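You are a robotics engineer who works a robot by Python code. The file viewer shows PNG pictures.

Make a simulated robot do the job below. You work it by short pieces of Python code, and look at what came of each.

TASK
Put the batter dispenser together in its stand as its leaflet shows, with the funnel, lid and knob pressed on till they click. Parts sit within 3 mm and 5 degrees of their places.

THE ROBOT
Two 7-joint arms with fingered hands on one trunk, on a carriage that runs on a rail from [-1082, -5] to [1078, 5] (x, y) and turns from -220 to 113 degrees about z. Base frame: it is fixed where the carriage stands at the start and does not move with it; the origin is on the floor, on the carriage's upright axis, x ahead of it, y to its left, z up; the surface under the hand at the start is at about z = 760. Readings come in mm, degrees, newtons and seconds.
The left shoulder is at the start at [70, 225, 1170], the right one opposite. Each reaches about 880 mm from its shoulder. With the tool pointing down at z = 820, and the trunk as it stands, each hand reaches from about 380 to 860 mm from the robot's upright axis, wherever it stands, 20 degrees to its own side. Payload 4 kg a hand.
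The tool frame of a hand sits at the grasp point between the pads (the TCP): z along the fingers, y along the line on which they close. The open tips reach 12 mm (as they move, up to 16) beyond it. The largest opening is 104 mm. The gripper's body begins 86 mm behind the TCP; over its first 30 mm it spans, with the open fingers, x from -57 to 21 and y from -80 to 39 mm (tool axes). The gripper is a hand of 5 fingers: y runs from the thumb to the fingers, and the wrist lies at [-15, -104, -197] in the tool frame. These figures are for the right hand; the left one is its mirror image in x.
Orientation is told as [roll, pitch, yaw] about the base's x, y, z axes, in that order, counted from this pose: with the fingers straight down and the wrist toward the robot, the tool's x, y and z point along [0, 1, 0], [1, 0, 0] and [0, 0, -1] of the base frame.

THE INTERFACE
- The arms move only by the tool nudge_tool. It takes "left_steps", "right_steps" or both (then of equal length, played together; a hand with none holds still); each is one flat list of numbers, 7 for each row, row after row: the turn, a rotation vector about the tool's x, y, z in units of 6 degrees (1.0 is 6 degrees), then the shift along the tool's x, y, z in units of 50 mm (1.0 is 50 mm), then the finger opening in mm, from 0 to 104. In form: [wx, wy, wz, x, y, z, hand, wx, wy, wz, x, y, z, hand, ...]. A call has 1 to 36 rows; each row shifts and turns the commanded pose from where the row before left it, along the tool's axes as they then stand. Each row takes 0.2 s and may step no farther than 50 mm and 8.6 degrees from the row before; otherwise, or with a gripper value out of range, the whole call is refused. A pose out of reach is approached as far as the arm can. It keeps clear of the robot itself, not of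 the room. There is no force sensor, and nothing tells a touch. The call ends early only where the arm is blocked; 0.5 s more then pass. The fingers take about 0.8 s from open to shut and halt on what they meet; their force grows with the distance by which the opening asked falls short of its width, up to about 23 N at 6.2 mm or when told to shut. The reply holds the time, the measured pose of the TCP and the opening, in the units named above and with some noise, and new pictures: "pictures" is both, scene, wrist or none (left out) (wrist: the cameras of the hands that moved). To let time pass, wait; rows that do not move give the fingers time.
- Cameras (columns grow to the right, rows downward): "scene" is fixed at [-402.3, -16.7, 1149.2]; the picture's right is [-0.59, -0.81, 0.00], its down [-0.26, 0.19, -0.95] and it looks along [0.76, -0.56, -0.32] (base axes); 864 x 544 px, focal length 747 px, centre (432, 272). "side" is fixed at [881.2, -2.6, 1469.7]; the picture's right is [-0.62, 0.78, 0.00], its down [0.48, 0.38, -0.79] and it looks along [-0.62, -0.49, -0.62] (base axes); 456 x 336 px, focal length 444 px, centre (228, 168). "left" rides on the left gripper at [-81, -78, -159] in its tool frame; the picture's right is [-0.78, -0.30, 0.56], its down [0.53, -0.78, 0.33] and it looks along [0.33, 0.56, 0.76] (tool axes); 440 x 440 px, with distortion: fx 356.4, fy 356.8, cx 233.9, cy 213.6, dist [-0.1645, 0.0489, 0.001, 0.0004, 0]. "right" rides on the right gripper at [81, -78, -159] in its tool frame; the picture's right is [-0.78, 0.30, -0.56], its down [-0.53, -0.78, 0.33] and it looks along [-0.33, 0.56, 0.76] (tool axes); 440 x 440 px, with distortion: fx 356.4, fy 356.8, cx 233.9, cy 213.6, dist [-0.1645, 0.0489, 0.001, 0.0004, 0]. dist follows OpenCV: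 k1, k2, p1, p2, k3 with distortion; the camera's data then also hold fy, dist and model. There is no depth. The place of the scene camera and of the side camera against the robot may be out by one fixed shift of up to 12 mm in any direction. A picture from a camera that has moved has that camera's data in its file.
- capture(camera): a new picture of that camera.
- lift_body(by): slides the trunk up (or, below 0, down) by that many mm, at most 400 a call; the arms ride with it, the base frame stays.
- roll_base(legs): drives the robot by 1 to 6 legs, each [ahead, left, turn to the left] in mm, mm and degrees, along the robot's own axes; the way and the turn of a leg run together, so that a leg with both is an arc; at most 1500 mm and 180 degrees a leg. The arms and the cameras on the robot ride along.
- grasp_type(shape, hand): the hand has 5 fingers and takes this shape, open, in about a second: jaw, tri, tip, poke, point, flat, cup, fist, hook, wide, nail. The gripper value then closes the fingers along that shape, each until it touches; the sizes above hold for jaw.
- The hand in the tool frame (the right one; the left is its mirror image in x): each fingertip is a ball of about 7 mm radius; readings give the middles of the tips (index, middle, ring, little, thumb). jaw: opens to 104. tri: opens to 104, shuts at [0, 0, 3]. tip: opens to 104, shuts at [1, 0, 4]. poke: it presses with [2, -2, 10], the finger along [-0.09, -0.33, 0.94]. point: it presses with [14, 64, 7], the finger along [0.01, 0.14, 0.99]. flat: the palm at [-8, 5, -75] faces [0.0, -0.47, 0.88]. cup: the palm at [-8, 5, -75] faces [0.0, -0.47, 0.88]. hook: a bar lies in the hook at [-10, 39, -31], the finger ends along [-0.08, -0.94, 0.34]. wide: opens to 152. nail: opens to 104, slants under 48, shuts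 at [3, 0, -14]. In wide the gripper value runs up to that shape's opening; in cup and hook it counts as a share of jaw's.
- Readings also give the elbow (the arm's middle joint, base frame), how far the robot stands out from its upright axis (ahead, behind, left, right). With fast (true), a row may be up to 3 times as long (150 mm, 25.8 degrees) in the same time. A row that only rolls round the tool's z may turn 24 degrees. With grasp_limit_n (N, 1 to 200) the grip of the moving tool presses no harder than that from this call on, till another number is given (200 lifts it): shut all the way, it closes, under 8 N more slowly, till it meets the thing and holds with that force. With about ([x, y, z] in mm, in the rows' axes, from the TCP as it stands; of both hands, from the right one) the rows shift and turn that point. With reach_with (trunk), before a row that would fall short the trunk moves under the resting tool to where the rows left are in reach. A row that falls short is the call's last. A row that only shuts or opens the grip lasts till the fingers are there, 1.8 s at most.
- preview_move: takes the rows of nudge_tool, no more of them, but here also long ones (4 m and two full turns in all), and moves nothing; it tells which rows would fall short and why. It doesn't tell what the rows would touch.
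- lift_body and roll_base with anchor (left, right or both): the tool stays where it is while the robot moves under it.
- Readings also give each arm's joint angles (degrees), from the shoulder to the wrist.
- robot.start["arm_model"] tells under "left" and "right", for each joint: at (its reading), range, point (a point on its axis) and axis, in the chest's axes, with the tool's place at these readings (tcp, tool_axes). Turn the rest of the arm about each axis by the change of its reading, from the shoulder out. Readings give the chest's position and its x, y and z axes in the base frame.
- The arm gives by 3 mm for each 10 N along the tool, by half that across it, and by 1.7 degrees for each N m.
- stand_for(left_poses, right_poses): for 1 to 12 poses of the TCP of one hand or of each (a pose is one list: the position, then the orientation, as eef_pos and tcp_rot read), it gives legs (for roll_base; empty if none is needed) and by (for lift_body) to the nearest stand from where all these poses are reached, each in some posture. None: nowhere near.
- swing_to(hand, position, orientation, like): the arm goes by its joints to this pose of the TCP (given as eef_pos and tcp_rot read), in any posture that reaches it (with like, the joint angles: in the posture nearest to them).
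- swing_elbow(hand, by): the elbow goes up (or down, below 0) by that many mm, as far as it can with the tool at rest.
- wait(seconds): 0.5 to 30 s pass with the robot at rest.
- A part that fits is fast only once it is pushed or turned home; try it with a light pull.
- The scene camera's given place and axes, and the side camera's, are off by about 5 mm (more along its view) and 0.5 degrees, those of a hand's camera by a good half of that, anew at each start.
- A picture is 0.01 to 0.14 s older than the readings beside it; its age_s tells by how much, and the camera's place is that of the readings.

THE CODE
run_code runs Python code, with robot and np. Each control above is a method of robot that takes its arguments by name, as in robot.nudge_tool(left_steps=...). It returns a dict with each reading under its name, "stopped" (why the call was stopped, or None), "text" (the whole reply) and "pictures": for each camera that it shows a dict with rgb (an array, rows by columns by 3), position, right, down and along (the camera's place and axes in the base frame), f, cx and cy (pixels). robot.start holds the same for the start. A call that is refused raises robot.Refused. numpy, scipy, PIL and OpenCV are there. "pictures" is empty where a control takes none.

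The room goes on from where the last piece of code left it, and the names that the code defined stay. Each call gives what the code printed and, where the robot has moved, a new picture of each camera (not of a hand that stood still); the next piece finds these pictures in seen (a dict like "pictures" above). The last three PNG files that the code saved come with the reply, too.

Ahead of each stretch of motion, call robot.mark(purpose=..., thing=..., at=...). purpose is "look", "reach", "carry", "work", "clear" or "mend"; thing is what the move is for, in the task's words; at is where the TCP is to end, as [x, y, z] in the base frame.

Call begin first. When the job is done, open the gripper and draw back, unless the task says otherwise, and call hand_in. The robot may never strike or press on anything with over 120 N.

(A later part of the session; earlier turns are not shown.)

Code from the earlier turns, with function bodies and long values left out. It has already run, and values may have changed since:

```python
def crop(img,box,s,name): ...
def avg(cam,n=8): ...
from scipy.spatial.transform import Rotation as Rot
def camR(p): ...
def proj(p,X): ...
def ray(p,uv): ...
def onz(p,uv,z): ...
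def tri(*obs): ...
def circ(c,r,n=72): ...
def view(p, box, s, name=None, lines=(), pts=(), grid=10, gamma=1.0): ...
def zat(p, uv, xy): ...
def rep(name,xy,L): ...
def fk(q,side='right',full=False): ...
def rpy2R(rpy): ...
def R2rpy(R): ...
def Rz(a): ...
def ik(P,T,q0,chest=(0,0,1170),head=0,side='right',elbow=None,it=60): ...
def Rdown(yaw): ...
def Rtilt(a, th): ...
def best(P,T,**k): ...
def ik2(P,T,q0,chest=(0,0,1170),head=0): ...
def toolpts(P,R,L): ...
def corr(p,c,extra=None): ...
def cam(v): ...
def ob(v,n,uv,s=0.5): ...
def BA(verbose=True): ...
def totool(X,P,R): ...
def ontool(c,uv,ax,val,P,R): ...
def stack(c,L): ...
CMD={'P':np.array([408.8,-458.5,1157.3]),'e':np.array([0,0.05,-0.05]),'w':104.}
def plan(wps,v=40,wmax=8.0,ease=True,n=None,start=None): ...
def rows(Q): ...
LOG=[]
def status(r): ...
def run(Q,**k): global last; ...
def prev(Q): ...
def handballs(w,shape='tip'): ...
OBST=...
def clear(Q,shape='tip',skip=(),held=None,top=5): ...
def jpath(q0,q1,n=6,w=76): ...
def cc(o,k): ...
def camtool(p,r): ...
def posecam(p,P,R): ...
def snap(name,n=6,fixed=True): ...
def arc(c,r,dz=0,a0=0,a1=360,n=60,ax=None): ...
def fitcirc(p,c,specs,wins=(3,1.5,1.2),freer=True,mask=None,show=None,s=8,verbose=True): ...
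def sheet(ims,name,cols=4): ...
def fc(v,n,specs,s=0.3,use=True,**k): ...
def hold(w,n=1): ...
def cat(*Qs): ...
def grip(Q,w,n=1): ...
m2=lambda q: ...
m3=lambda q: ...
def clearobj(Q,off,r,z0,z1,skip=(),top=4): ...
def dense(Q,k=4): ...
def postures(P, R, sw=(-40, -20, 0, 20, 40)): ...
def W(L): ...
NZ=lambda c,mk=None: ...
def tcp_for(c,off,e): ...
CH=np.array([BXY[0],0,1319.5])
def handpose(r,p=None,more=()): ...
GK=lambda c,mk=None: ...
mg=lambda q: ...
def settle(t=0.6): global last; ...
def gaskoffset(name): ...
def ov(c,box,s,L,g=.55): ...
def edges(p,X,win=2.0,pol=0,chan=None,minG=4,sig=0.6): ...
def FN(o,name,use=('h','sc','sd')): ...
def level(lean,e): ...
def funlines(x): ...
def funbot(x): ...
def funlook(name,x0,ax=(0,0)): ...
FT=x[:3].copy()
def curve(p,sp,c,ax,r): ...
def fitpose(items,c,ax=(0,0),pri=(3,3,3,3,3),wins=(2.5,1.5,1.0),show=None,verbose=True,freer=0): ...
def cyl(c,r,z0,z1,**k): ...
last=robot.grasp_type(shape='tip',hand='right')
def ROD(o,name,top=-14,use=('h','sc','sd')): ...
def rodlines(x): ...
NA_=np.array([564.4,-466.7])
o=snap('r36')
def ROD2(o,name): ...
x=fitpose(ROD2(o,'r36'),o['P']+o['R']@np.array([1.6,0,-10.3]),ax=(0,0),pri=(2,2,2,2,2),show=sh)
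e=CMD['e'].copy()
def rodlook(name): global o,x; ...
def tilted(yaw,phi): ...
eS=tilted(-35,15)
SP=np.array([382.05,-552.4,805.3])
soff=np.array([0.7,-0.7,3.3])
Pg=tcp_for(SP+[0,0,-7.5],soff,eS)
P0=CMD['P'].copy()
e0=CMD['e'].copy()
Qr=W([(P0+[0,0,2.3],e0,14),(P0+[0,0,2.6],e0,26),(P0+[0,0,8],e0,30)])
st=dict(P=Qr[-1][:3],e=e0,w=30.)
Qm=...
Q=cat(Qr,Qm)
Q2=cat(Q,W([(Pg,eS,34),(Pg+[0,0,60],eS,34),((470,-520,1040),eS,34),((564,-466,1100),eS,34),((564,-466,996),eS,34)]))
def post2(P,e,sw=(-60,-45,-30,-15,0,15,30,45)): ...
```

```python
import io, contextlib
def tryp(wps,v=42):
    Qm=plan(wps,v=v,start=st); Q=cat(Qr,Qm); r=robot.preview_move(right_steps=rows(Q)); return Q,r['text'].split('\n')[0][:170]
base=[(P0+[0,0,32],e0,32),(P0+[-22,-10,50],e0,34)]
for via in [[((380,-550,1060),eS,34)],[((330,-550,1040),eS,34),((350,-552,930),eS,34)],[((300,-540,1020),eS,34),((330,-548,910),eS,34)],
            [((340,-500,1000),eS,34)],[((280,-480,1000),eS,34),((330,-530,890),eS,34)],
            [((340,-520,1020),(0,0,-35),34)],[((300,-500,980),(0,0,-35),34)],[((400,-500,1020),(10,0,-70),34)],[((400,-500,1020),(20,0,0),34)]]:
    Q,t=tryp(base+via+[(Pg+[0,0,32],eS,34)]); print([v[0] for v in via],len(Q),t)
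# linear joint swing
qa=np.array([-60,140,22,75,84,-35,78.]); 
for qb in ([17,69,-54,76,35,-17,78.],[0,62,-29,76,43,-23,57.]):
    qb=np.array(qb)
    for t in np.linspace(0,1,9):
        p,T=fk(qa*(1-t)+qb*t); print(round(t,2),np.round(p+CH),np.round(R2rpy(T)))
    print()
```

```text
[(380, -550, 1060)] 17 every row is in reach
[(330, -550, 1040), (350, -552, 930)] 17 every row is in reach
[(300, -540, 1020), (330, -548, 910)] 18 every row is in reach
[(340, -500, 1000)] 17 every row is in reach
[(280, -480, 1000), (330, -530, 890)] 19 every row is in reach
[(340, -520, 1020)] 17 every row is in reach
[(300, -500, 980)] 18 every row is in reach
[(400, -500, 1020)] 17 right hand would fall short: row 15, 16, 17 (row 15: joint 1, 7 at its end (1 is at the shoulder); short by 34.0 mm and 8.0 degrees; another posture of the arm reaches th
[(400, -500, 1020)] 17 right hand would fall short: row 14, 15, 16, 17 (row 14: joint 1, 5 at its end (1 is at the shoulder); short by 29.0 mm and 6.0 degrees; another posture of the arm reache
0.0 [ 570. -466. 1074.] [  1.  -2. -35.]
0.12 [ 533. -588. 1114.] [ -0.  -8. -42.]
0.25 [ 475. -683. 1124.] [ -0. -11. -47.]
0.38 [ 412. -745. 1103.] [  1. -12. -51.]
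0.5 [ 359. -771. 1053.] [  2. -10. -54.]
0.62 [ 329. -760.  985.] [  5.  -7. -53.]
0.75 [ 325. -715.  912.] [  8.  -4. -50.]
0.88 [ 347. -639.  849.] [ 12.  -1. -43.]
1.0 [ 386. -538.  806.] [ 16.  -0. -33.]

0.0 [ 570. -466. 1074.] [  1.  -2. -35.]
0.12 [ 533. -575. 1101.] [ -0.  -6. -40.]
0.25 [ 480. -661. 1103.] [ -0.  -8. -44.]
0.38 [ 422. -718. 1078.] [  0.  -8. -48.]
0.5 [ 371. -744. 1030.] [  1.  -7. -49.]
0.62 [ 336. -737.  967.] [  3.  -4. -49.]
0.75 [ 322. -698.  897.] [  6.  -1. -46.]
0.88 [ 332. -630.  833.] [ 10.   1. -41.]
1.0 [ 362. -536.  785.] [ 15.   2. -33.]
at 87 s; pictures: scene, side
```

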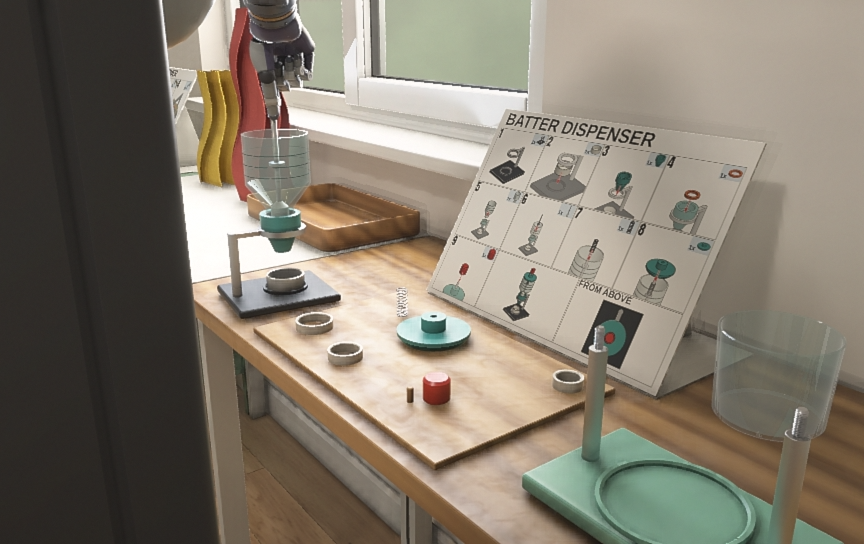

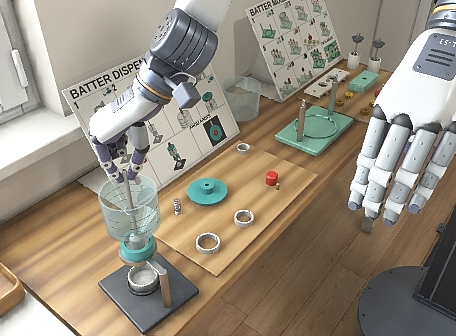

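```python
Q,t=tryp(base+[((420,-510,1062),(e0+eS)/2,34),((355,-535,990),eS,34),(Pg+[0,0,32],eS,34)]); print(len(Q),t)
Qall=cat(Q,W([(Pg,eS,34),(Pg+[0,0,60],eS,34),((450,-520,1040),eS,34),((564,-466,1090),eS,34),((564,-466,996),eS,34)])); pv=prev(Qall)
clear(dense(Q)[12:],'tip'); print(np.round(Q,1))
assert 'every row' in t
robot.mark(purpose='clear',thing='plunger',at=[float(v) for v in Q[3][:3]])
run(Q[:4])
robot.mark(purpose='reach',thing='spring',at=[float(v) for v in Pg])
o=snap('r38')
LL=[(L,(0,255,255)) for L in stack(FT,[(46,1000.9)])]+rodlines(np.array([564.6,-466.3,1044.5,0,0]))
sheet([view(cam('r38'),(85,220,265,380),5,None,lines=LL,gamma=0.8),view(cc(o,'scene'),(225,70,335,260),4.5,None,lines=LL)],'a.png',2)
Qnext=Q[4:]
```

```text
16 every row is in reach
21 rows: every row is in reach
right fingertips at the last pose, as now bent (base frame): [[569.0, -468.0, 992.0], [548.0, -485.0, 1050.0], [536.0, -498.0, 1053.0], [528.0, -508.0, 1054.0], [555.0, -460.0, 993.0]]
clear [('rod', (8.4, 0)), ('spring', (17.6, 51)), ('funnel', (26.7, 0)), ('lid', (42.7, 51)), ('boss', (51.0, 51))]
[[ 564.8 -467.9 1032.9    0.8   -2.5  -35.    14. ]
 [ 564.8 -467.9 1033.2    0.8   -2.5  -35.    26. ]
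 [ 564.8 -467.9 1038.6    0.8   -2.5  -35.    30. ]
 [ 564.8 -467.9 1052.7    0.8   -2.5  -35.    31.1]
 [ 552.7 -473.6 1077.2    0.8   -2.5  -35.    33.6]
 [ 515.1 -486.3 1079.3    1.5   -2.4  -35.    34. ]
 [ 476.  -495.7 1074.5    3.6   -2.   -35.    34. ]
 [ 437.4 -505.  1066.9    6.5   -1.5  -35.    34. ]
 [ 401.3 -515.9 1052.7    9.6   -0.9  -35.    34. ]
 [ 372.1 -525.6 1026.7   12.9   -0.4  -35.    34. ]
 [ 355.1 -534.6  991.7   15.    -0.   -35.    34. ]
 [ 355.6 -542.   952.    15.     0.   -35.    34. ]
 [ 359.1 -547.8  912.1   15.     0.   -35.    34. ]
 [ 367.4 -551.8  872.7   15.     0.   -35.    34. ]
 [ 376.4 -553.5  845.9   15.     0.   -35.    34. ]
 [ 381.7 -554.1  832.8   15.     0.   -35.    34. ]]
t 89.3 stopped None pos [564.2, -467.8, 1053.3] rot [0.5, -2.2, -34.8] err [-0.57  0.05  0.56] w 27.9 q [-61.4, 140.0, 20.7, 76.2, 79.5, -32.6, 83.0] chest [-110.3, -0.8, 1319.4]
   tips [[0.5, 22.0, 4.7], [-7.3, -3.2, -48.7], [-25.5, -6.5, -55.3], [-35.6, -7.9, -61.7], [-1.2, -22.9, 2.9]]
r38 hand [ 564.58 -467.56 1053.34] [  0.59  -2.22 -34.9 ] minus cmd [-0.19  0.3   0.6 ]
at 89 s; pictures: scene, right, side, a.png
```

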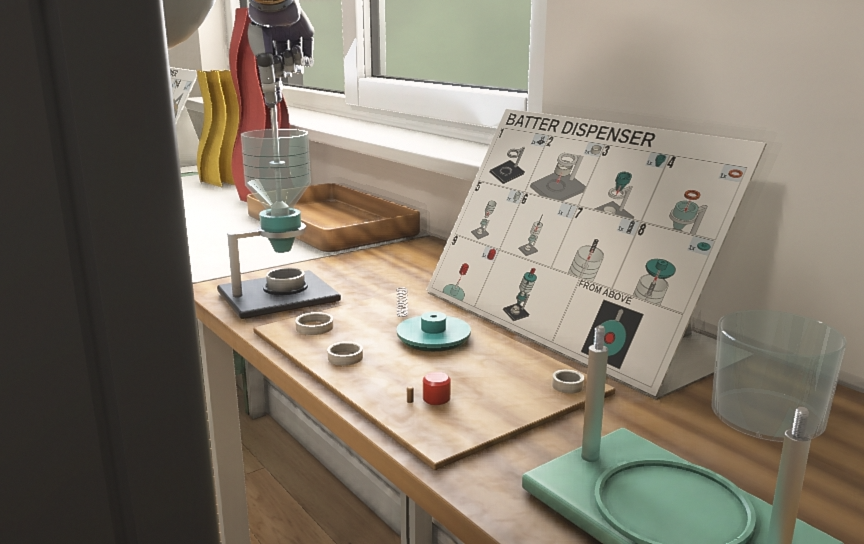

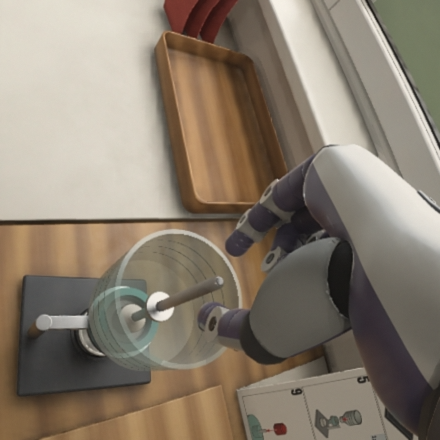

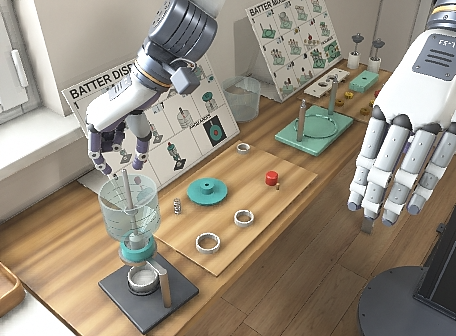

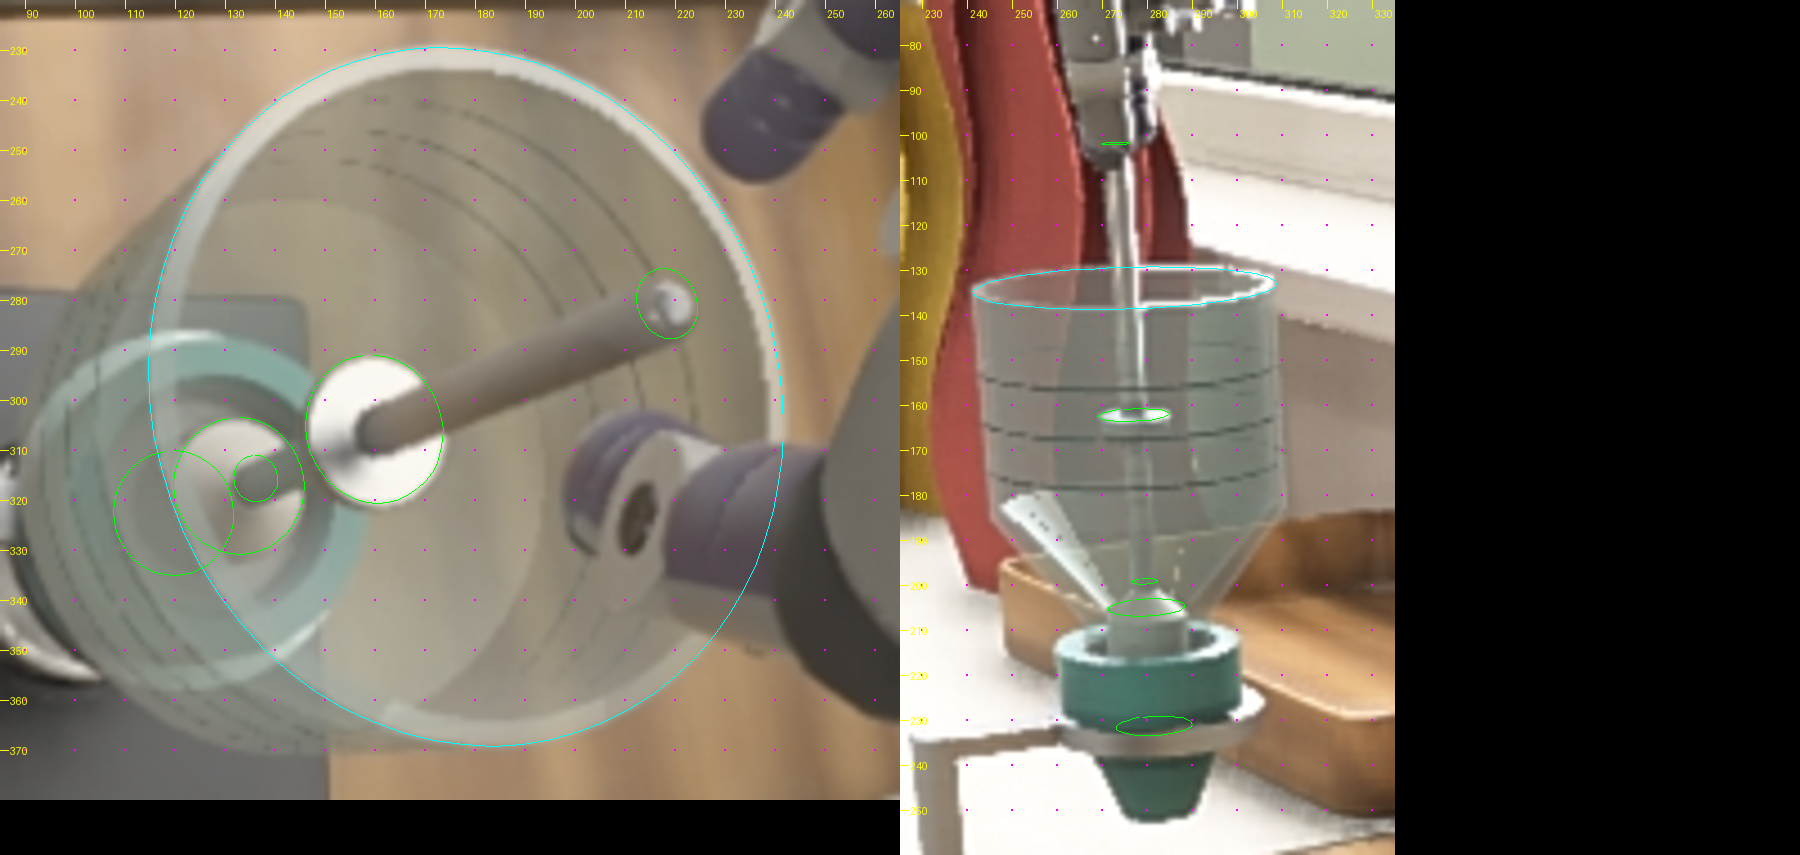

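```python
Q=plan([(P0+[-4,-2,44],e0,33),(P0+[-35,-13,52],e0,34),((420,-510,1062),(e0+eS)/2,34),((355,-535,990),eS,34),(Pg+[0,0,32],eS,34)],v=42)
pv=prev(Q); clear(dense(Q),'tip'); assert 'every row' in pv['text']
run(Q)
o=snap('r39')
LL=stack(SP,[(7.3,805.3),(7.3,767.3)])
c=cam('r39'); uv=proj(c,SP+[0,0,-15])[0].astype(int)
sheet([view(c,(uv[0]-50,uv[1]-50,uv[0]+50,uv[1]+50),8,None,lines=LL,gamma=0.8),view(cc(o,'scene'),(370,240,440,330),9,None,lines=LL)],'a.png',2)
```

```text
13 rows: every row is in reach
right fingertips at the last pose, as now bent (base frame): [[400.0, -566.0, 829.0], [367.0, -569.0, 877.0], [353.0, -582.0, 879.0], [345.0, -591.0, 883.0], [362.0, -541.0, 829.0]]
clear [('rod', (9.9, 0)), ('spring', (17.6, 51)), ('funnel', (40.7, 0)), ('lid', (42.7, 51)), ('boss', (51.0, 51))]
t 92.3 stopped None pos [381.1, -554.0, 832.9] rot [14.8, 0.4, -34.8] err [-0.65  0.06  0.09] w 31.2 q [3.1, 68.1, -31.5, 79.7, 43.6, -24.7, 62.5] chest [-110.4, -0.7, 1319.7]
   tips [[0.1, 24.2, 4.4], [-7.3, -3.2, -48.7], [-25.5, -6.5, -55.3], [-35.6, -7.9, -61.7], [0.1, -24.9, 3.1]]
r39 hand [ 380.74 -553.64  832.55] [ 14.83   0.34 -34.74] minus cmd [-1.    0.41 -0.26]
at 92 s; pictures: scene, right, side, a.png
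```

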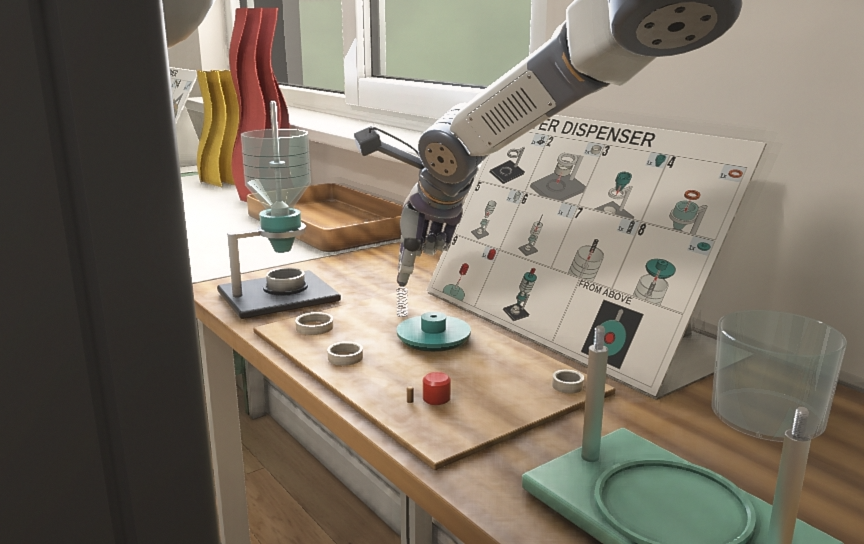

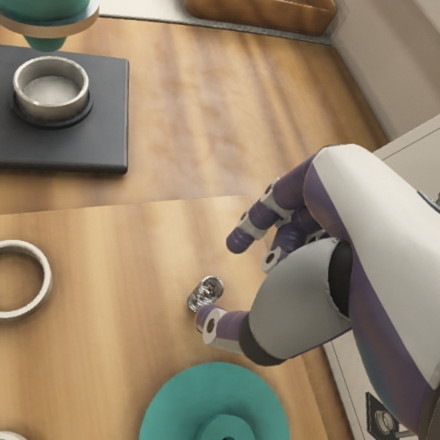

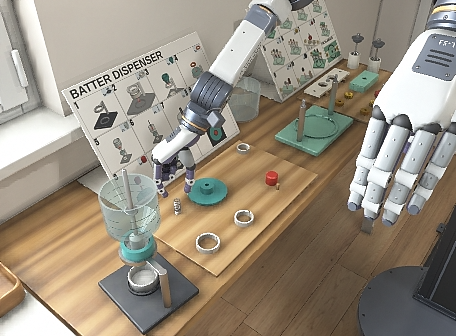

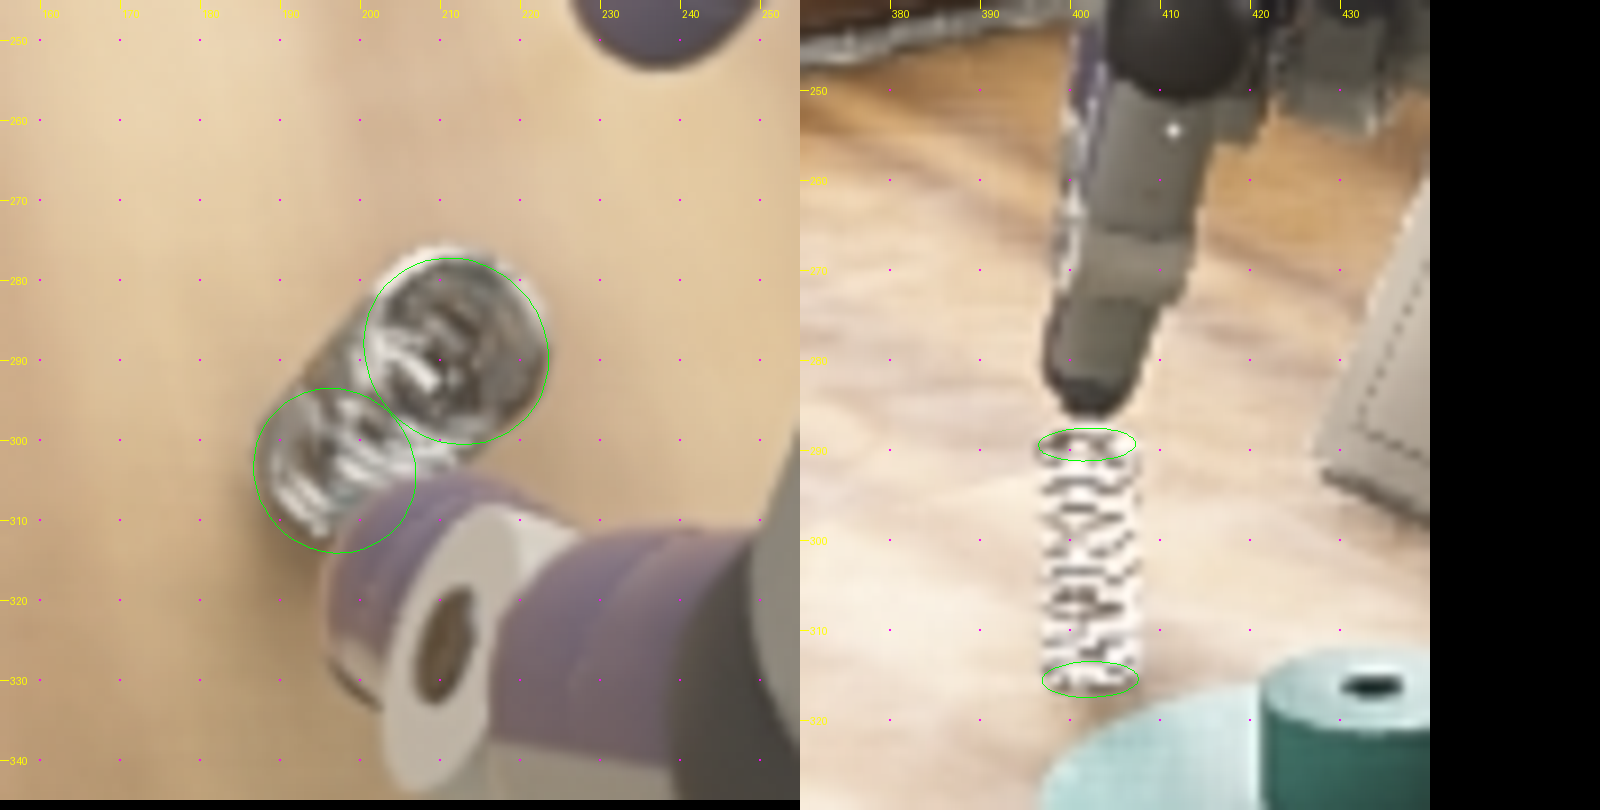

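```python
SP=np.array([382.4,-552.4,805.3]); soff=np.array([0.4,-0.4,3.6])
Pg=tcp_for(SP+[0,0,-8.0],soff,eS); Pc=Pg+np.array([0.7,-0.1,0.3])
Q=plan([(Pc,eS,26)],v=14); pv=prev(Q); assert 'every row' in pv['text']
run(Q)
o=snap('r40')
print('spring axis pt in tool',totool(SP+[0,0,-8],o['P'],o['R']))
LL=stack(SP,[(7.3,805.3),(7.3,767.3)])
c=cam('r40'); uv=proj(c,SP+[0,0,-10])[0].astype(int)
sheet([view(c,(uv[0]-50,uv[1]-50,uv[0]+50,uv[1]+50),8,None,lines=LL,gamma=0.8),view(cc(o,'scene'),(370,240,440,330),9,None,lines=LL)],'a.png',2)
```

```text
5 rows: every row is in reach
right fingertips at the last pose, as now bent (base frame): [[402.0, -567.0, 797.0], [368.0, -569.0, 845.0], [354.0, -582.0, 848.0], [346.0, -591.0, 851.0], [362.0, -539.0, 798.0]]
t 93.5 stopped None pos [381.8, -553.9, 801.6] rot [14.8, 0.4, -34.8] err [-0.87 -0.09  0.63] w 24.3 q [5.3, 63.6, -33.2, 73.9, 43.3, -22.4, 59.3] chest [-110.3, -0.8, 1319.7]
   tips [[-0.1, 20.4, 3.4], [-8.4, -3.8, -46.8], [-25.5, -6.5, -55.3], [-36.9, -8.3, -60.6], [-0.4, -21.1, 2.7]]
r40 hand [ 382.2  -553.94  801.73] [ 14.87   0.28 -34.82] minus cmd [-0.47 -0.13  0.75]
spring axis pt in tool [ 0.2  -0.7   4.64]
at 94 s; pictures: scene, right, side, a.png
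```

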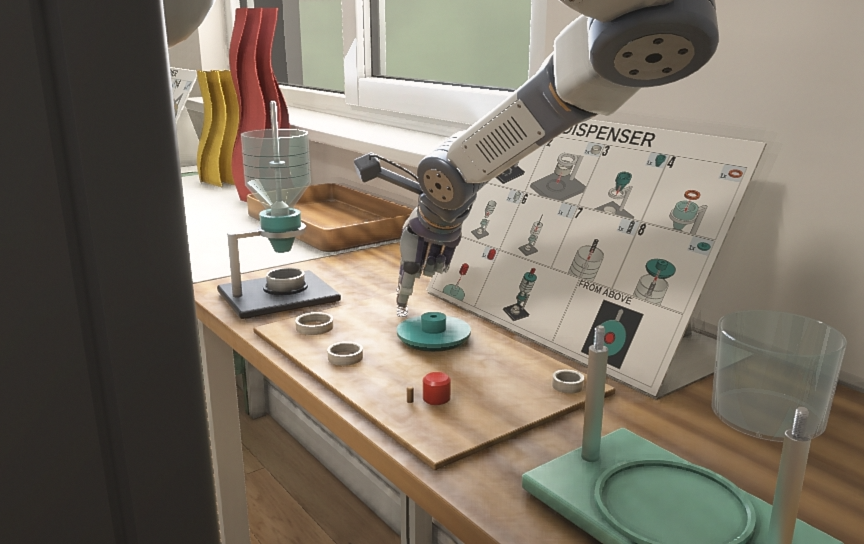

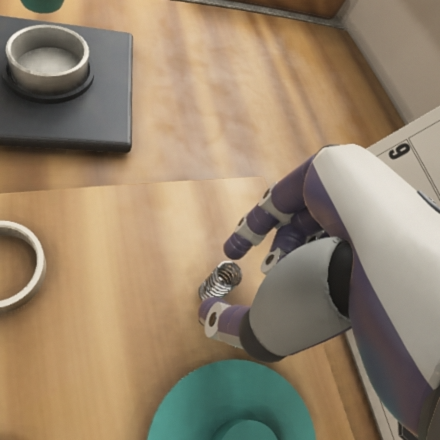

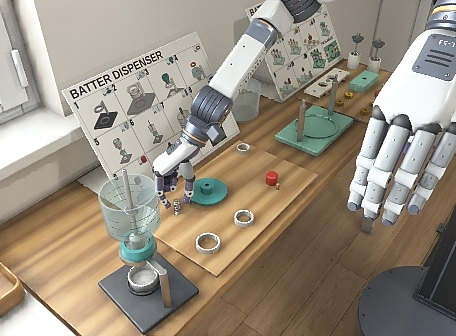

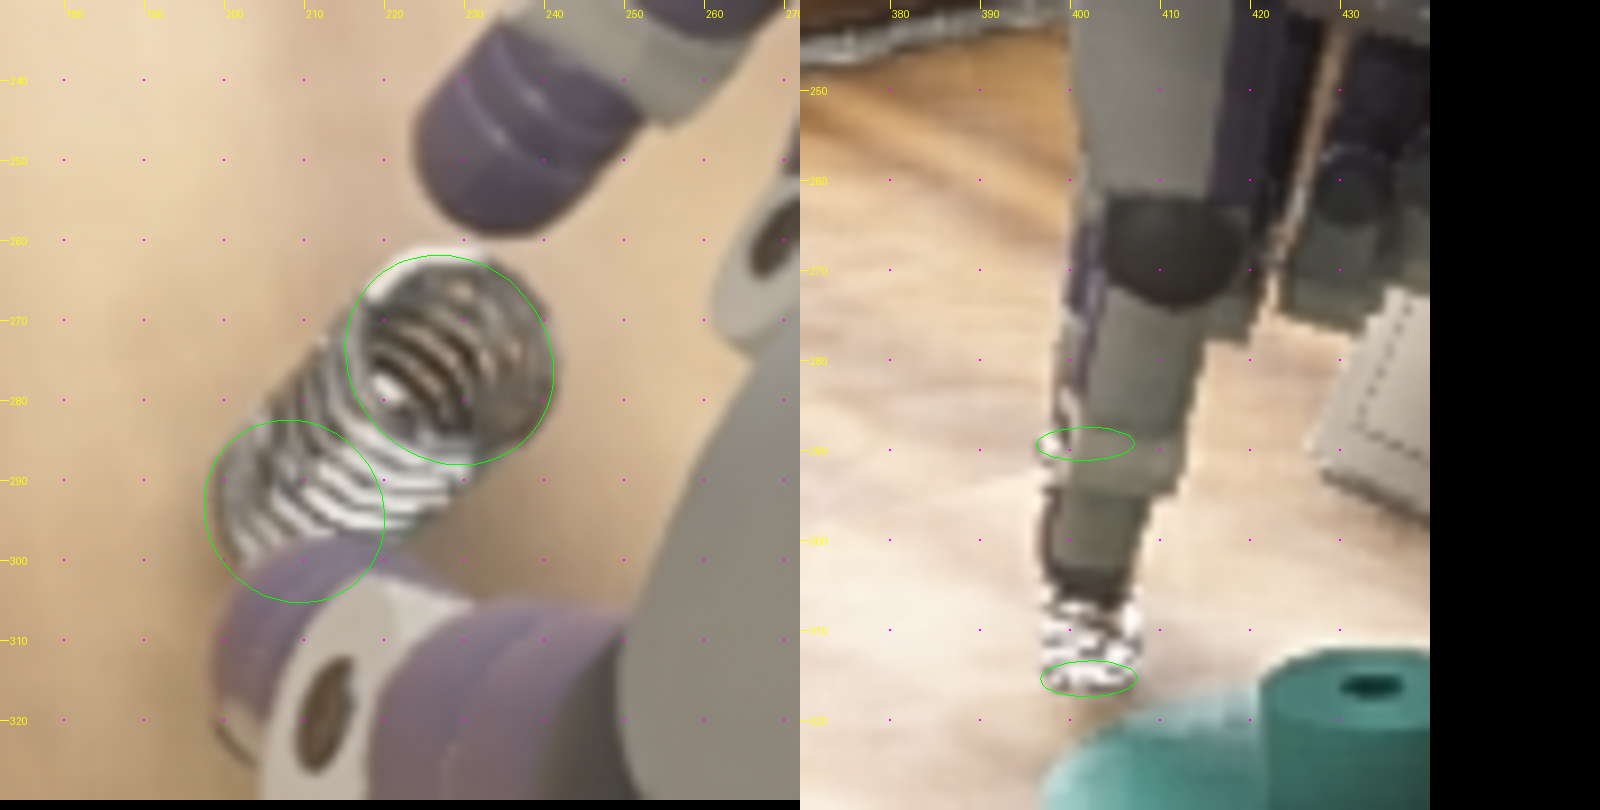

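```python
run(hold(0,2),grasp_limit_n=6)
o=snap('r41')
LL=stack(SP,[(7.3,805.3),(7.3,767.3)])
c=cam('r41'); uv=proj(c,SP+[0,0,-10])[0].astype(int)
sheet([view(c,(uv[0]-50,uv[1]-50,uv[0]+50,uv[1]+50),8,None,lines=LL,gamma=0.8),view(cc(o,'scene'),(370,240,440,330),9,None,lines=LL),view(cc(o,'side'),(155,180,200,225),16,None,lines=LL)],'a.png',3)
```

```text
t 95.0 stopped None pos [381.7, -554.0, 801.8] rot [15.0, 0.2, -34.9] err [-0.97 -0.19  0.83] w 11.2 q [5.2, 63.6, -33.2, 73.9, 43.2, -22.5, 59.4] chest [-110.4, -0.8, 1319.7]
   tips [[1.4, 10.3, 3.9], [-8.3, -3.9, -54.0], [-25.2, -7.6, -61.2], [-36.9, -7.6, -67.1], [-0.3, -14.9, 2.8]]
r41 hand [ 381.77 -554.09  801.56] [ 14.9    0.23 -34.9 ] minus cmd [-0.9  -0.29  0.58]
at 95 s; pictures: scene, right, side
```

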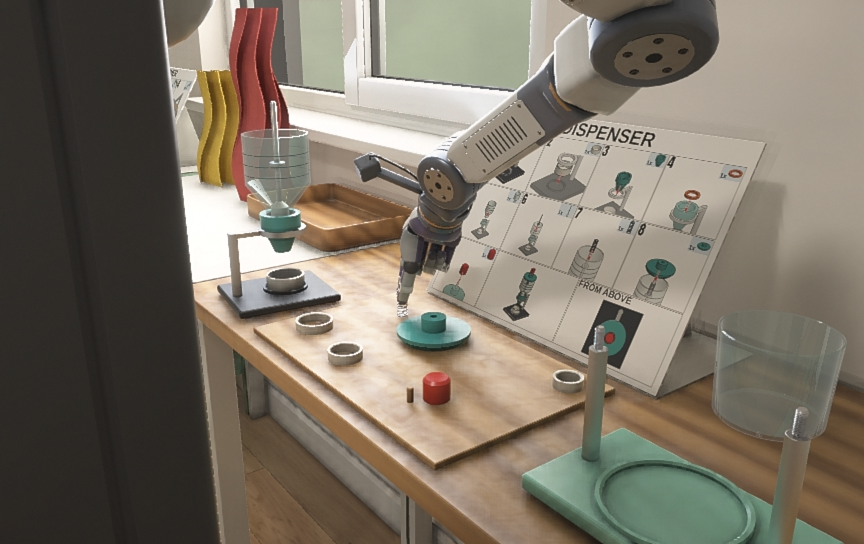

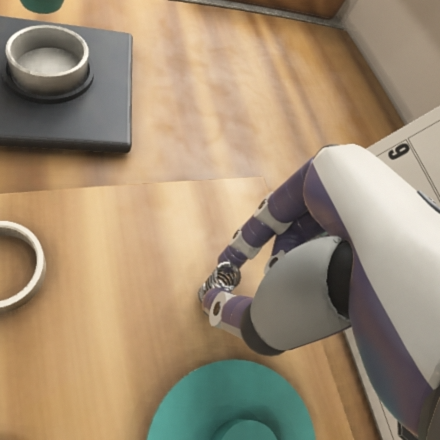

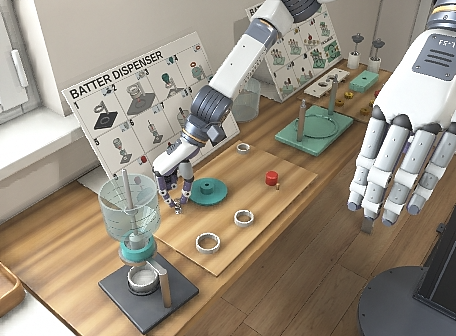

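```python
sheet([view(c,(uv[0]-50,uv[1]-50,uv[0]+50,uv[1]+50),7,None,lines=LL,gamma=0.8),view(cc(o,'scene'),(375,255,430,330),9,None,lines=LL),view(cc(o,'side'),(155,180,200,225),14,None,lines=LL)],'a.png',3)
```

```text
at 95 s; pictures: none, as the robot has not moved
```

```python
sheet([view(c,(uv[0]-40,uv[1]-40,uv[0]+40,uv[1]+40),8,None,lines=LL,gamma=0.8),view(cc(o,'scene'),(375,255,430,330),8.5,None,lines=LL),view(cc(o,'side'),(155,180,200,225),14,None,lines=LL)],'a.png',3)
```

```text
at 95 s; pictures: a.png
```

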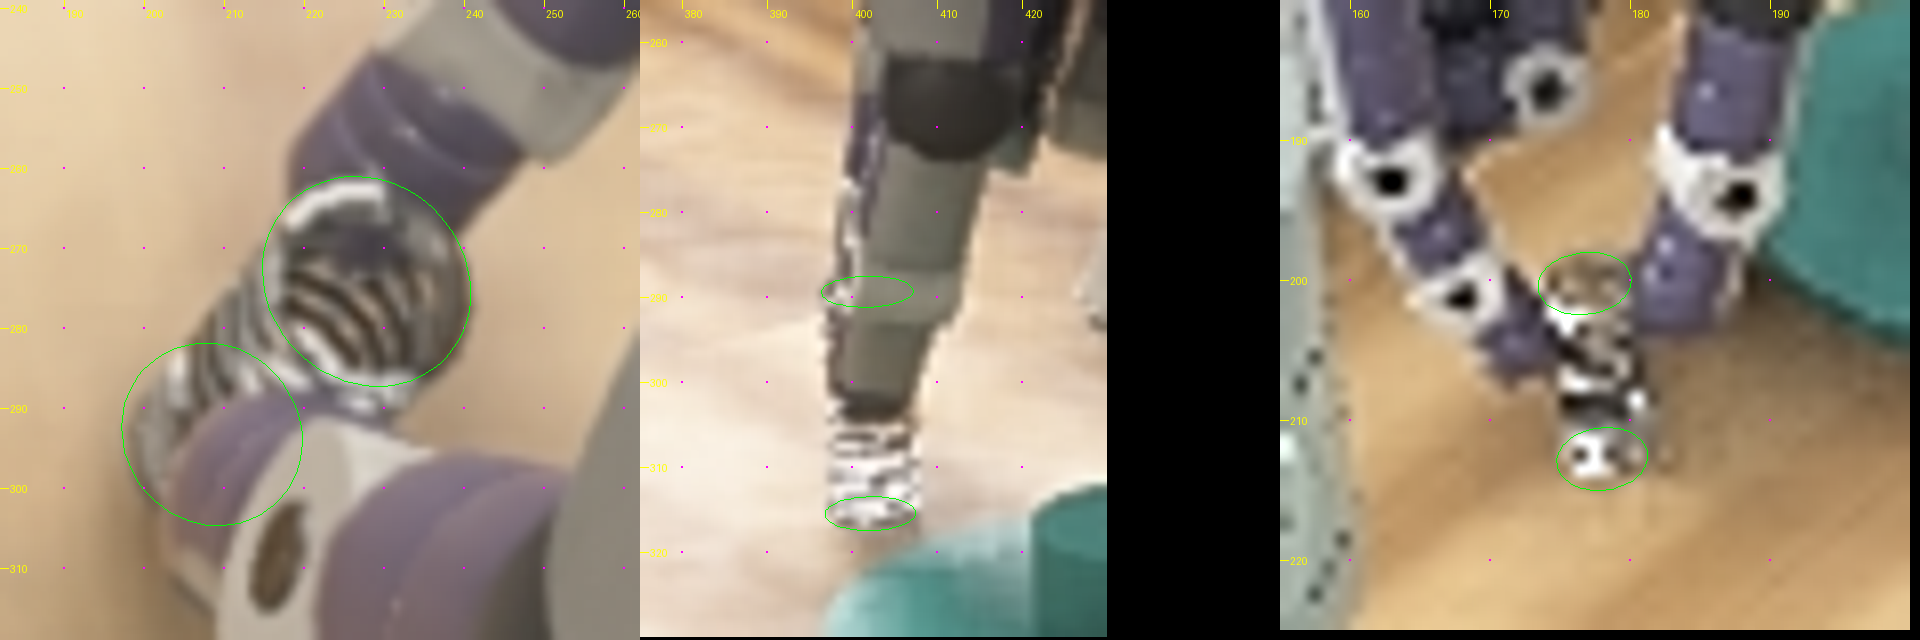

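```python
OBST.pop('spring',None)
sp_top=totool(SP+np.array([-0.5,0.2,0]),o['P'],o['R']); sp_bot=totool(SP+np.array([0,0,-38]),o['P'],o['R']); print(sp_top,sp_bot)
RT=np.array([564.6,-466.3,1044.5])
Pt=tcp_for(RT+[0,0,7],sp_bot,eS)+np.array([0.5,0.2,0]); print(Pt)
P0=CMD['P'].copy()
Q=plan([(P0+[0,0,25],eS,0),((420,-535,950),eS,0),((490,-500,1065),eS,0),(Pt+[-25,-11,12],eS,0),(Pt,eS,0)],v=40)
pv=prev(Q); clear(dense(Q),'tip',held=12); clearobj(dense(Q)[2:],sp_bot,7.5,0,38,skip=('table',)); print(np.round(Q,1))
assert 'every row' in pv['text']
robot.mark(purpose='carry',thing='spring',at=[float(Pt[0]),float(Pt[1]),997.0])
run(Q)
def splines(o): 
    a=o['P']+o['R']@sp_top; b=o['P']+o['R']@sp_bot
    return [circ(a,7.3),circ(b,7.3)],a,b
def sprlook(name):
    global o
    o=snap(name); L,a,b=splines(o); print('spring top',a,'bottom',b)
    LL=L+[(l,(255,255,0)) for l in stack(RT,[(4,1044.5),(4,1020),(11,961.2)])]
    c=cam(name); u1=proj(c,b)[0].astype(int); u2=proj(cc(o,'scene'),b)[0].astype(int); u3=proj(cc(o,'side'),b)[0].astype(int)
    sheet([view(c,(u1[0]-40,u1[1]-45,u1[0]+45,u1[1]+40),7.5,None,lines=LL,gamma=0.8),view(cc(o,'scene'),(u2[0]-30,u2[1]-35,u2[0]+30,u2[1]+25),10.5,None,lines=LL),view(cc(o,'side'),(u3[0]-22,u3[1]-24,u3[0]+22,u3[1]+20),14.5,None,lines=LL)],'a.png',3)
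sprlook('r42')
```

```text
[ 2.54 -0.99 -3.2 ] [-7.12 -0.31 33.56]
[ 564.32 -467.76 1085.75]
12 rows: every row is in reach
right fingertips at the last pose, as now bent (base frame): [[574.0, -472.0, 1081.0], [549.0, -484.0, 1135.0], [536.0, -497.0, 1138.0], [528.0, -506.0, 1141.0], [552.0, -459.0, 1082.0]]
clear [('lid', (27.1, 0)), ('rod', (28.4, 47)), ('table', (31.0, 0)), ('boss', (47.9, 0)), ('leaflet', (49.3, 0))]
load clear [('rod', (6.5, 45)), ('lid', (34.2, 1)), ('funnel', (39.6, 31)), ('boss', (65.2, 1))]
[[ 382.7 -553.8  814.5   15.     0.   -35.     0. ]
 [ 383.8 -553.2  843.3   15.     0.   -35.     0. ]
 [ 392.4 -548.9  880.6   15.     0.   -35.     0. ]
 [ 405.7 -542.2  916.2   15.     0.   -35.     0. ]
 [ 420.4 -534.8  951.    15.     0.   -35.     0. ]
 [ 436.  -526.8  985.4   15.     0.   -35.     0. ]
 [ 454.  -517.6 1018.2   15.     0.   -35.     0. ]
 [ 475.3 -507.  1048.6   15.     0.   -35.     0. ]
 [ 500.5 -495.3 1075.3   15.     0.   -35.     0. ]
 [ 530.1 -482.7 1096.1   15.     0.   -35.     0. ]
 [ 554.  -472.3 1093.1   15.     0.   -35.     0. ]
 [ 564.3 -467.8 1085.8   15.     0.   -35.     0. ]]
t 97.9 stopped None pos [563.2, -468.9, 1086.3] rot [14.9, 0.2, -34.9] err [-1.12 -1.14  0.55] w 11.2 q [49.3, 52.8, -31.9, 77.8, 44.8, -70.3, 49.0] chest [-110.9, -0.8, 1320.0]
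   tips [[1.4, 10.3, 3.9], [-8.4, -3.0, -57.7], [-25.2, -4.9, -64.5], [-36.6, -5.3, -70.2], [-0.3, -15.2, 2.1]]
r42 hand [ 563.71 -467.77 1086.2 ] [ 14.81   0.19 -34.88] minus cmd [-0.61 -0.01  0.44]
spring top [ 563.84 -465.87 1089.94] bottom [ 564.33 -466.14 1051.94]
at 98 s; pictures: scene, right, side, a.png
```

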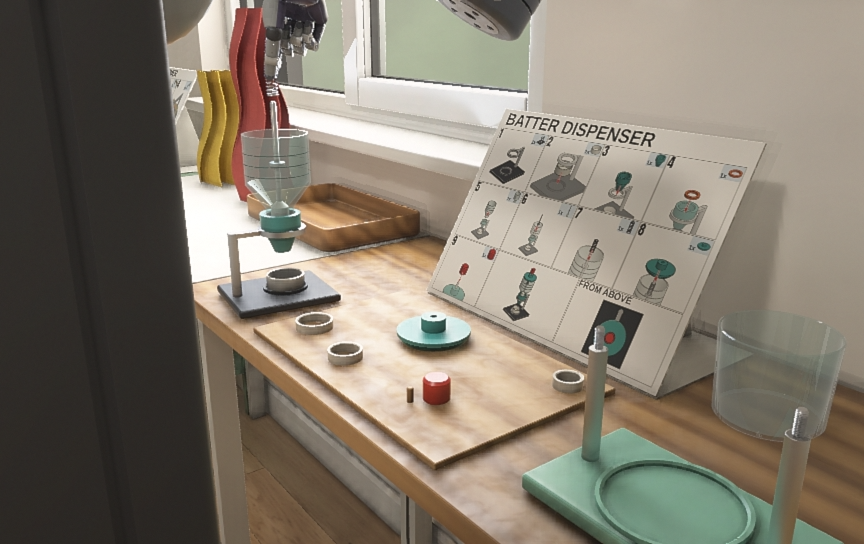

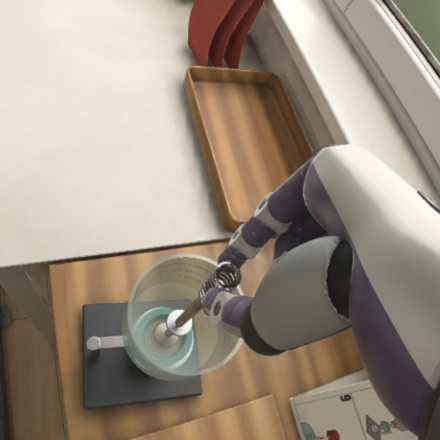

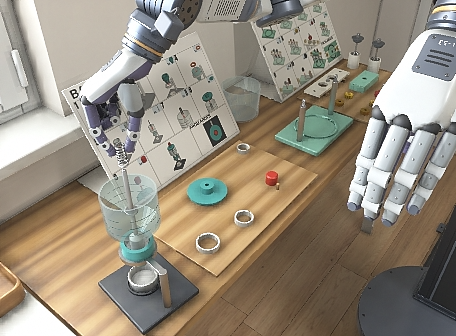

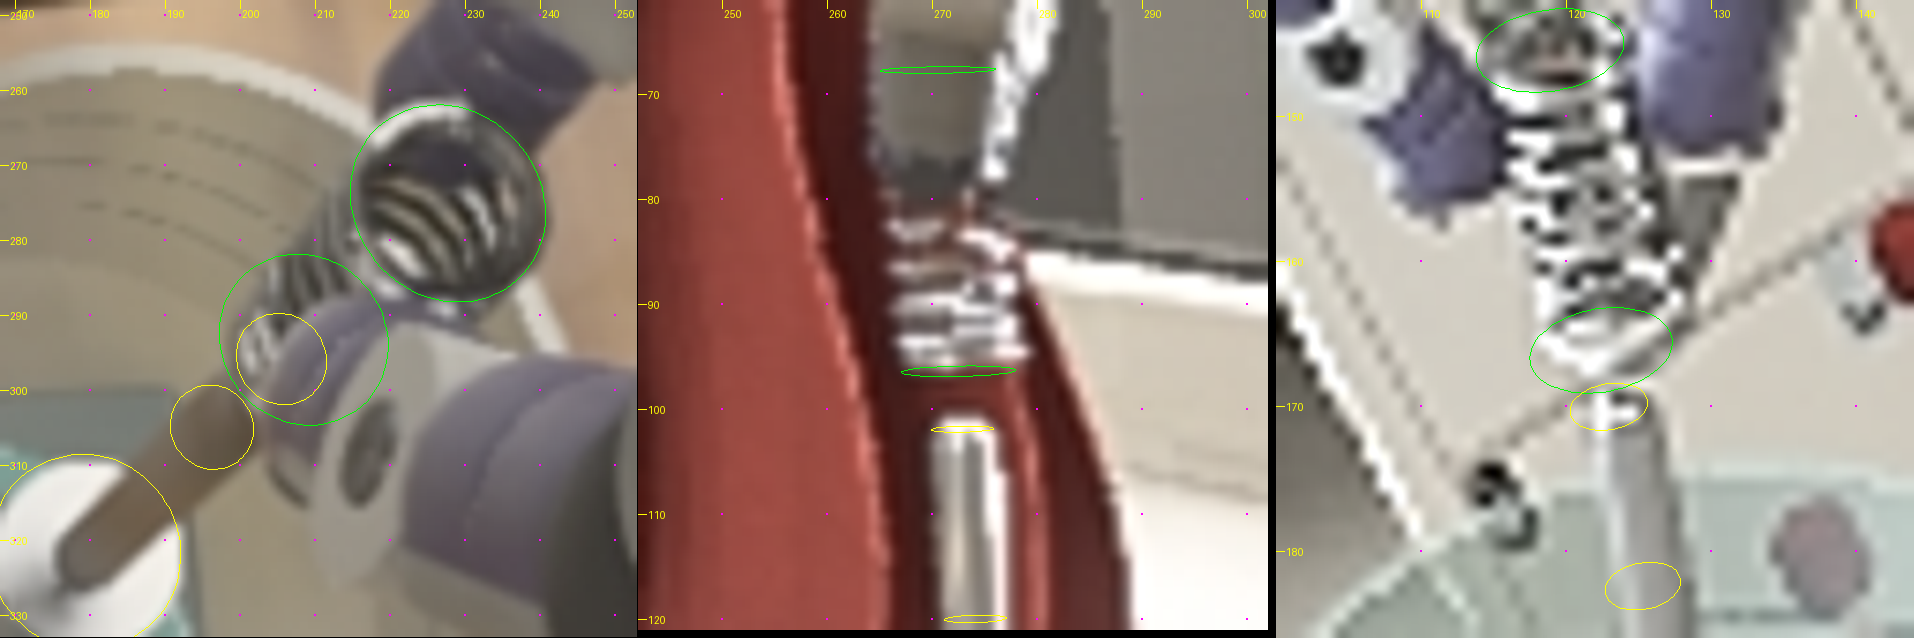

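```python
P0=CMD['P']+np.array([0.3,-0.2,0])
run(W([(P0+[0,0,-3],eS,0),(P0+[0,0,-7],eS,0),(P0+[0,0,-11],eS,0),(P0+[0,0,-16],eS,0),(P0+[0,0,-22],eS,0),(P0+[0,0,-26],eS,0)]))
sprlook('r43')
```

```text
t 99.6 stopped None pos [564.4, -468.4, 1058.3] rot [14.9, 0.1, -34.9] err [-0.22 -0.44 -1.45] w 11.2 q [46.6, 52.2, -31.9, 76.6, 43.9, -66.9, 49.3] chest [-110.8, -0.8, 1320.0]
   tips [[1.4, 10.3, 3.9], [-8.4, -3.0, -57.7], [-25.2, -4.9, -64.5], [-36.6, -5.3, -70.2], [-0.3, -15.2, 2.1]]
r43 hand [ 564.58 -468.03 1058.29] [ 14.9    0.12 -34.93] minus cmd [-0.04 -0.07 -1.47]
spring top [ 564.7  -466.13 1062.03] bottom [ 565.26 -466.38 1024.03]
at 100 s; pictures: scene, right, side, a.png
```

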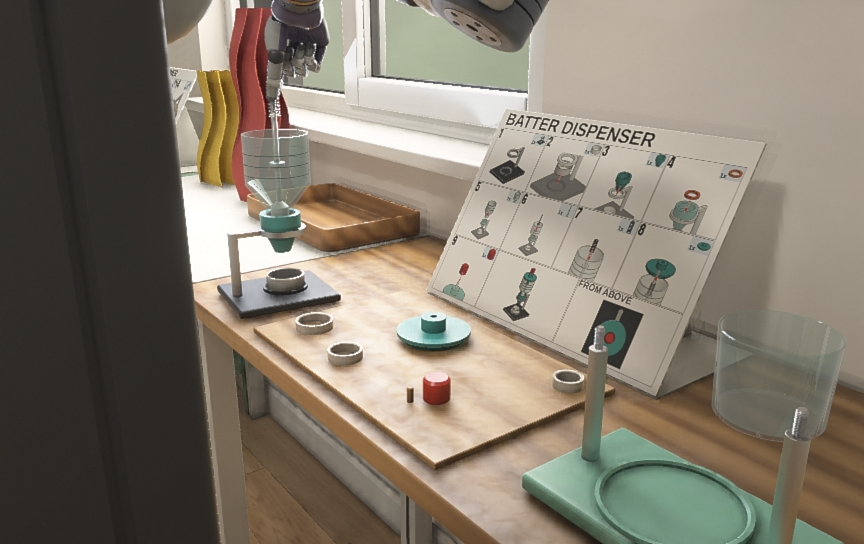

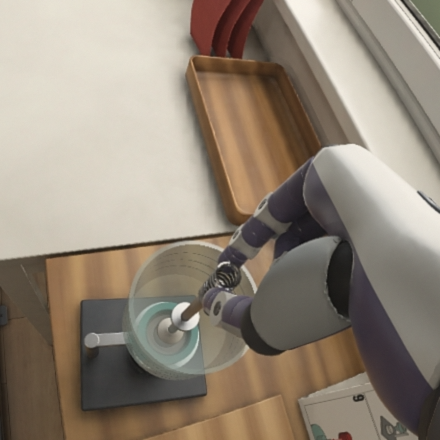

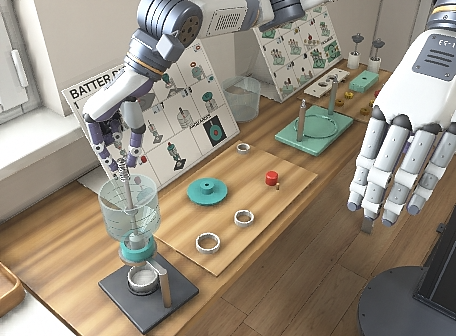

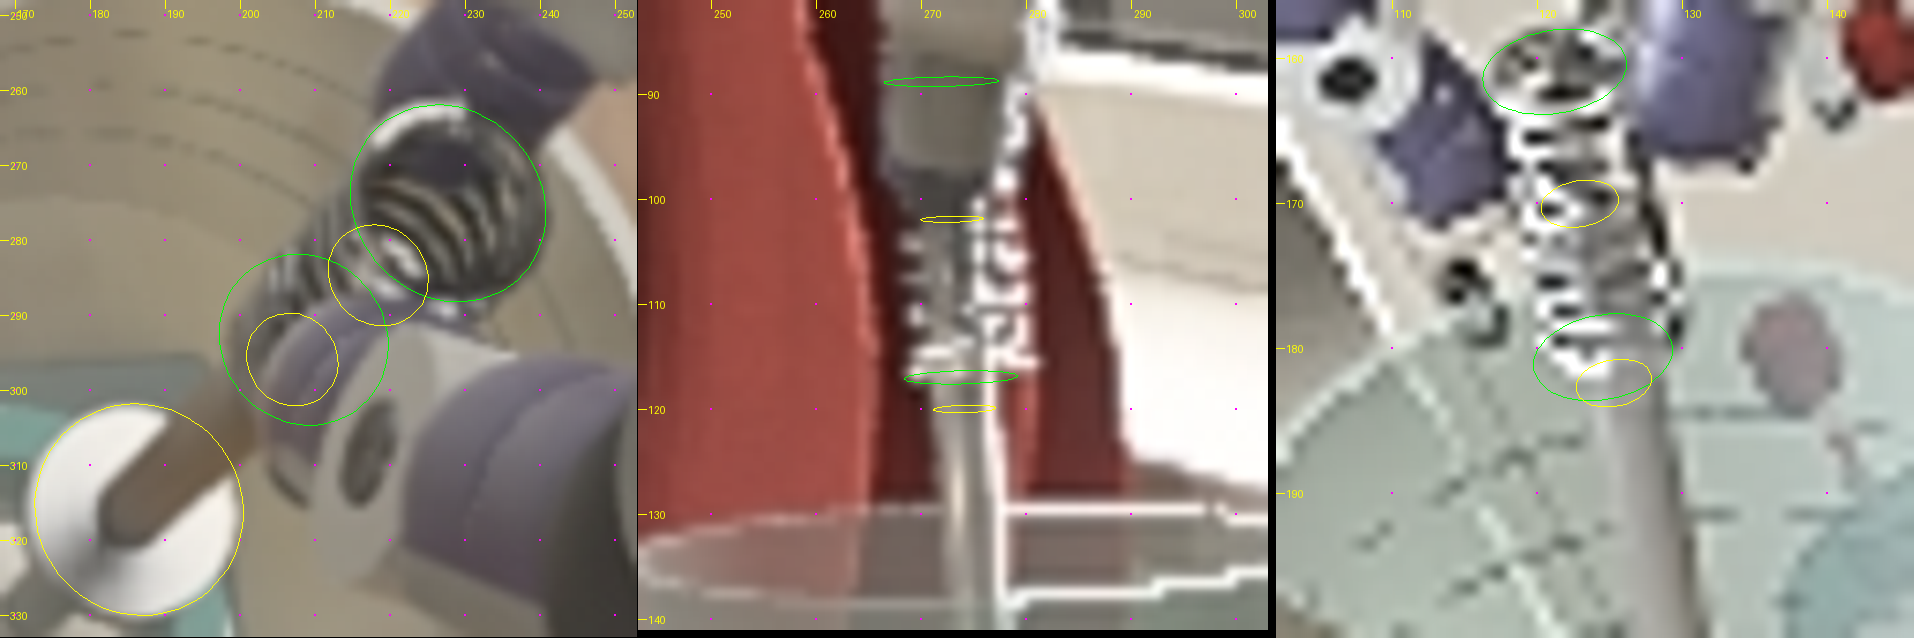

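```python
P0=CMD['P']+np.array([0.1,-0.1,0])
run(W([(P0+[0,0,-4],eS,0),(P0+[0,0,-9],eS,0),(P0+[0,0,-14],eS,0),(P0+[0,0,-20],eS,0),(P0+[0,0,-27],eS,0),(P0+[0,0,-32],eS,0)]))
sprlook('r44')
```

```text
t 101.1 stopped None pos [565.4, -468.0, 1027.9] rot [15.0, 0.1, -34.9] err [0.68 0.06 0.15] w 11.2 q [43.9, 51.1, -32.2, 75.0, 42.6, -63.3, 49.6] chest [-110.9, -0.9, 1320.0]
   tips [[1.4, 10.3, 3.9], [-8.4, -3.0, -57.7], [-25.2, -4.9, -64.5], [-36.6, -5.3, -70.2], [-0.3, -15.2, 2.1]]
r44 hand [ 564.88 -467.58 1027.16] [ 14.9    0.16 -34.9 ] minus cmd [ 0.17  0.48 -0.59]
spring top [ 565.01 -465.68 1030.91] bottom [ 565.55 -465.91  992.91]
at 101 s; pictures: scene, right, side, a.png
```

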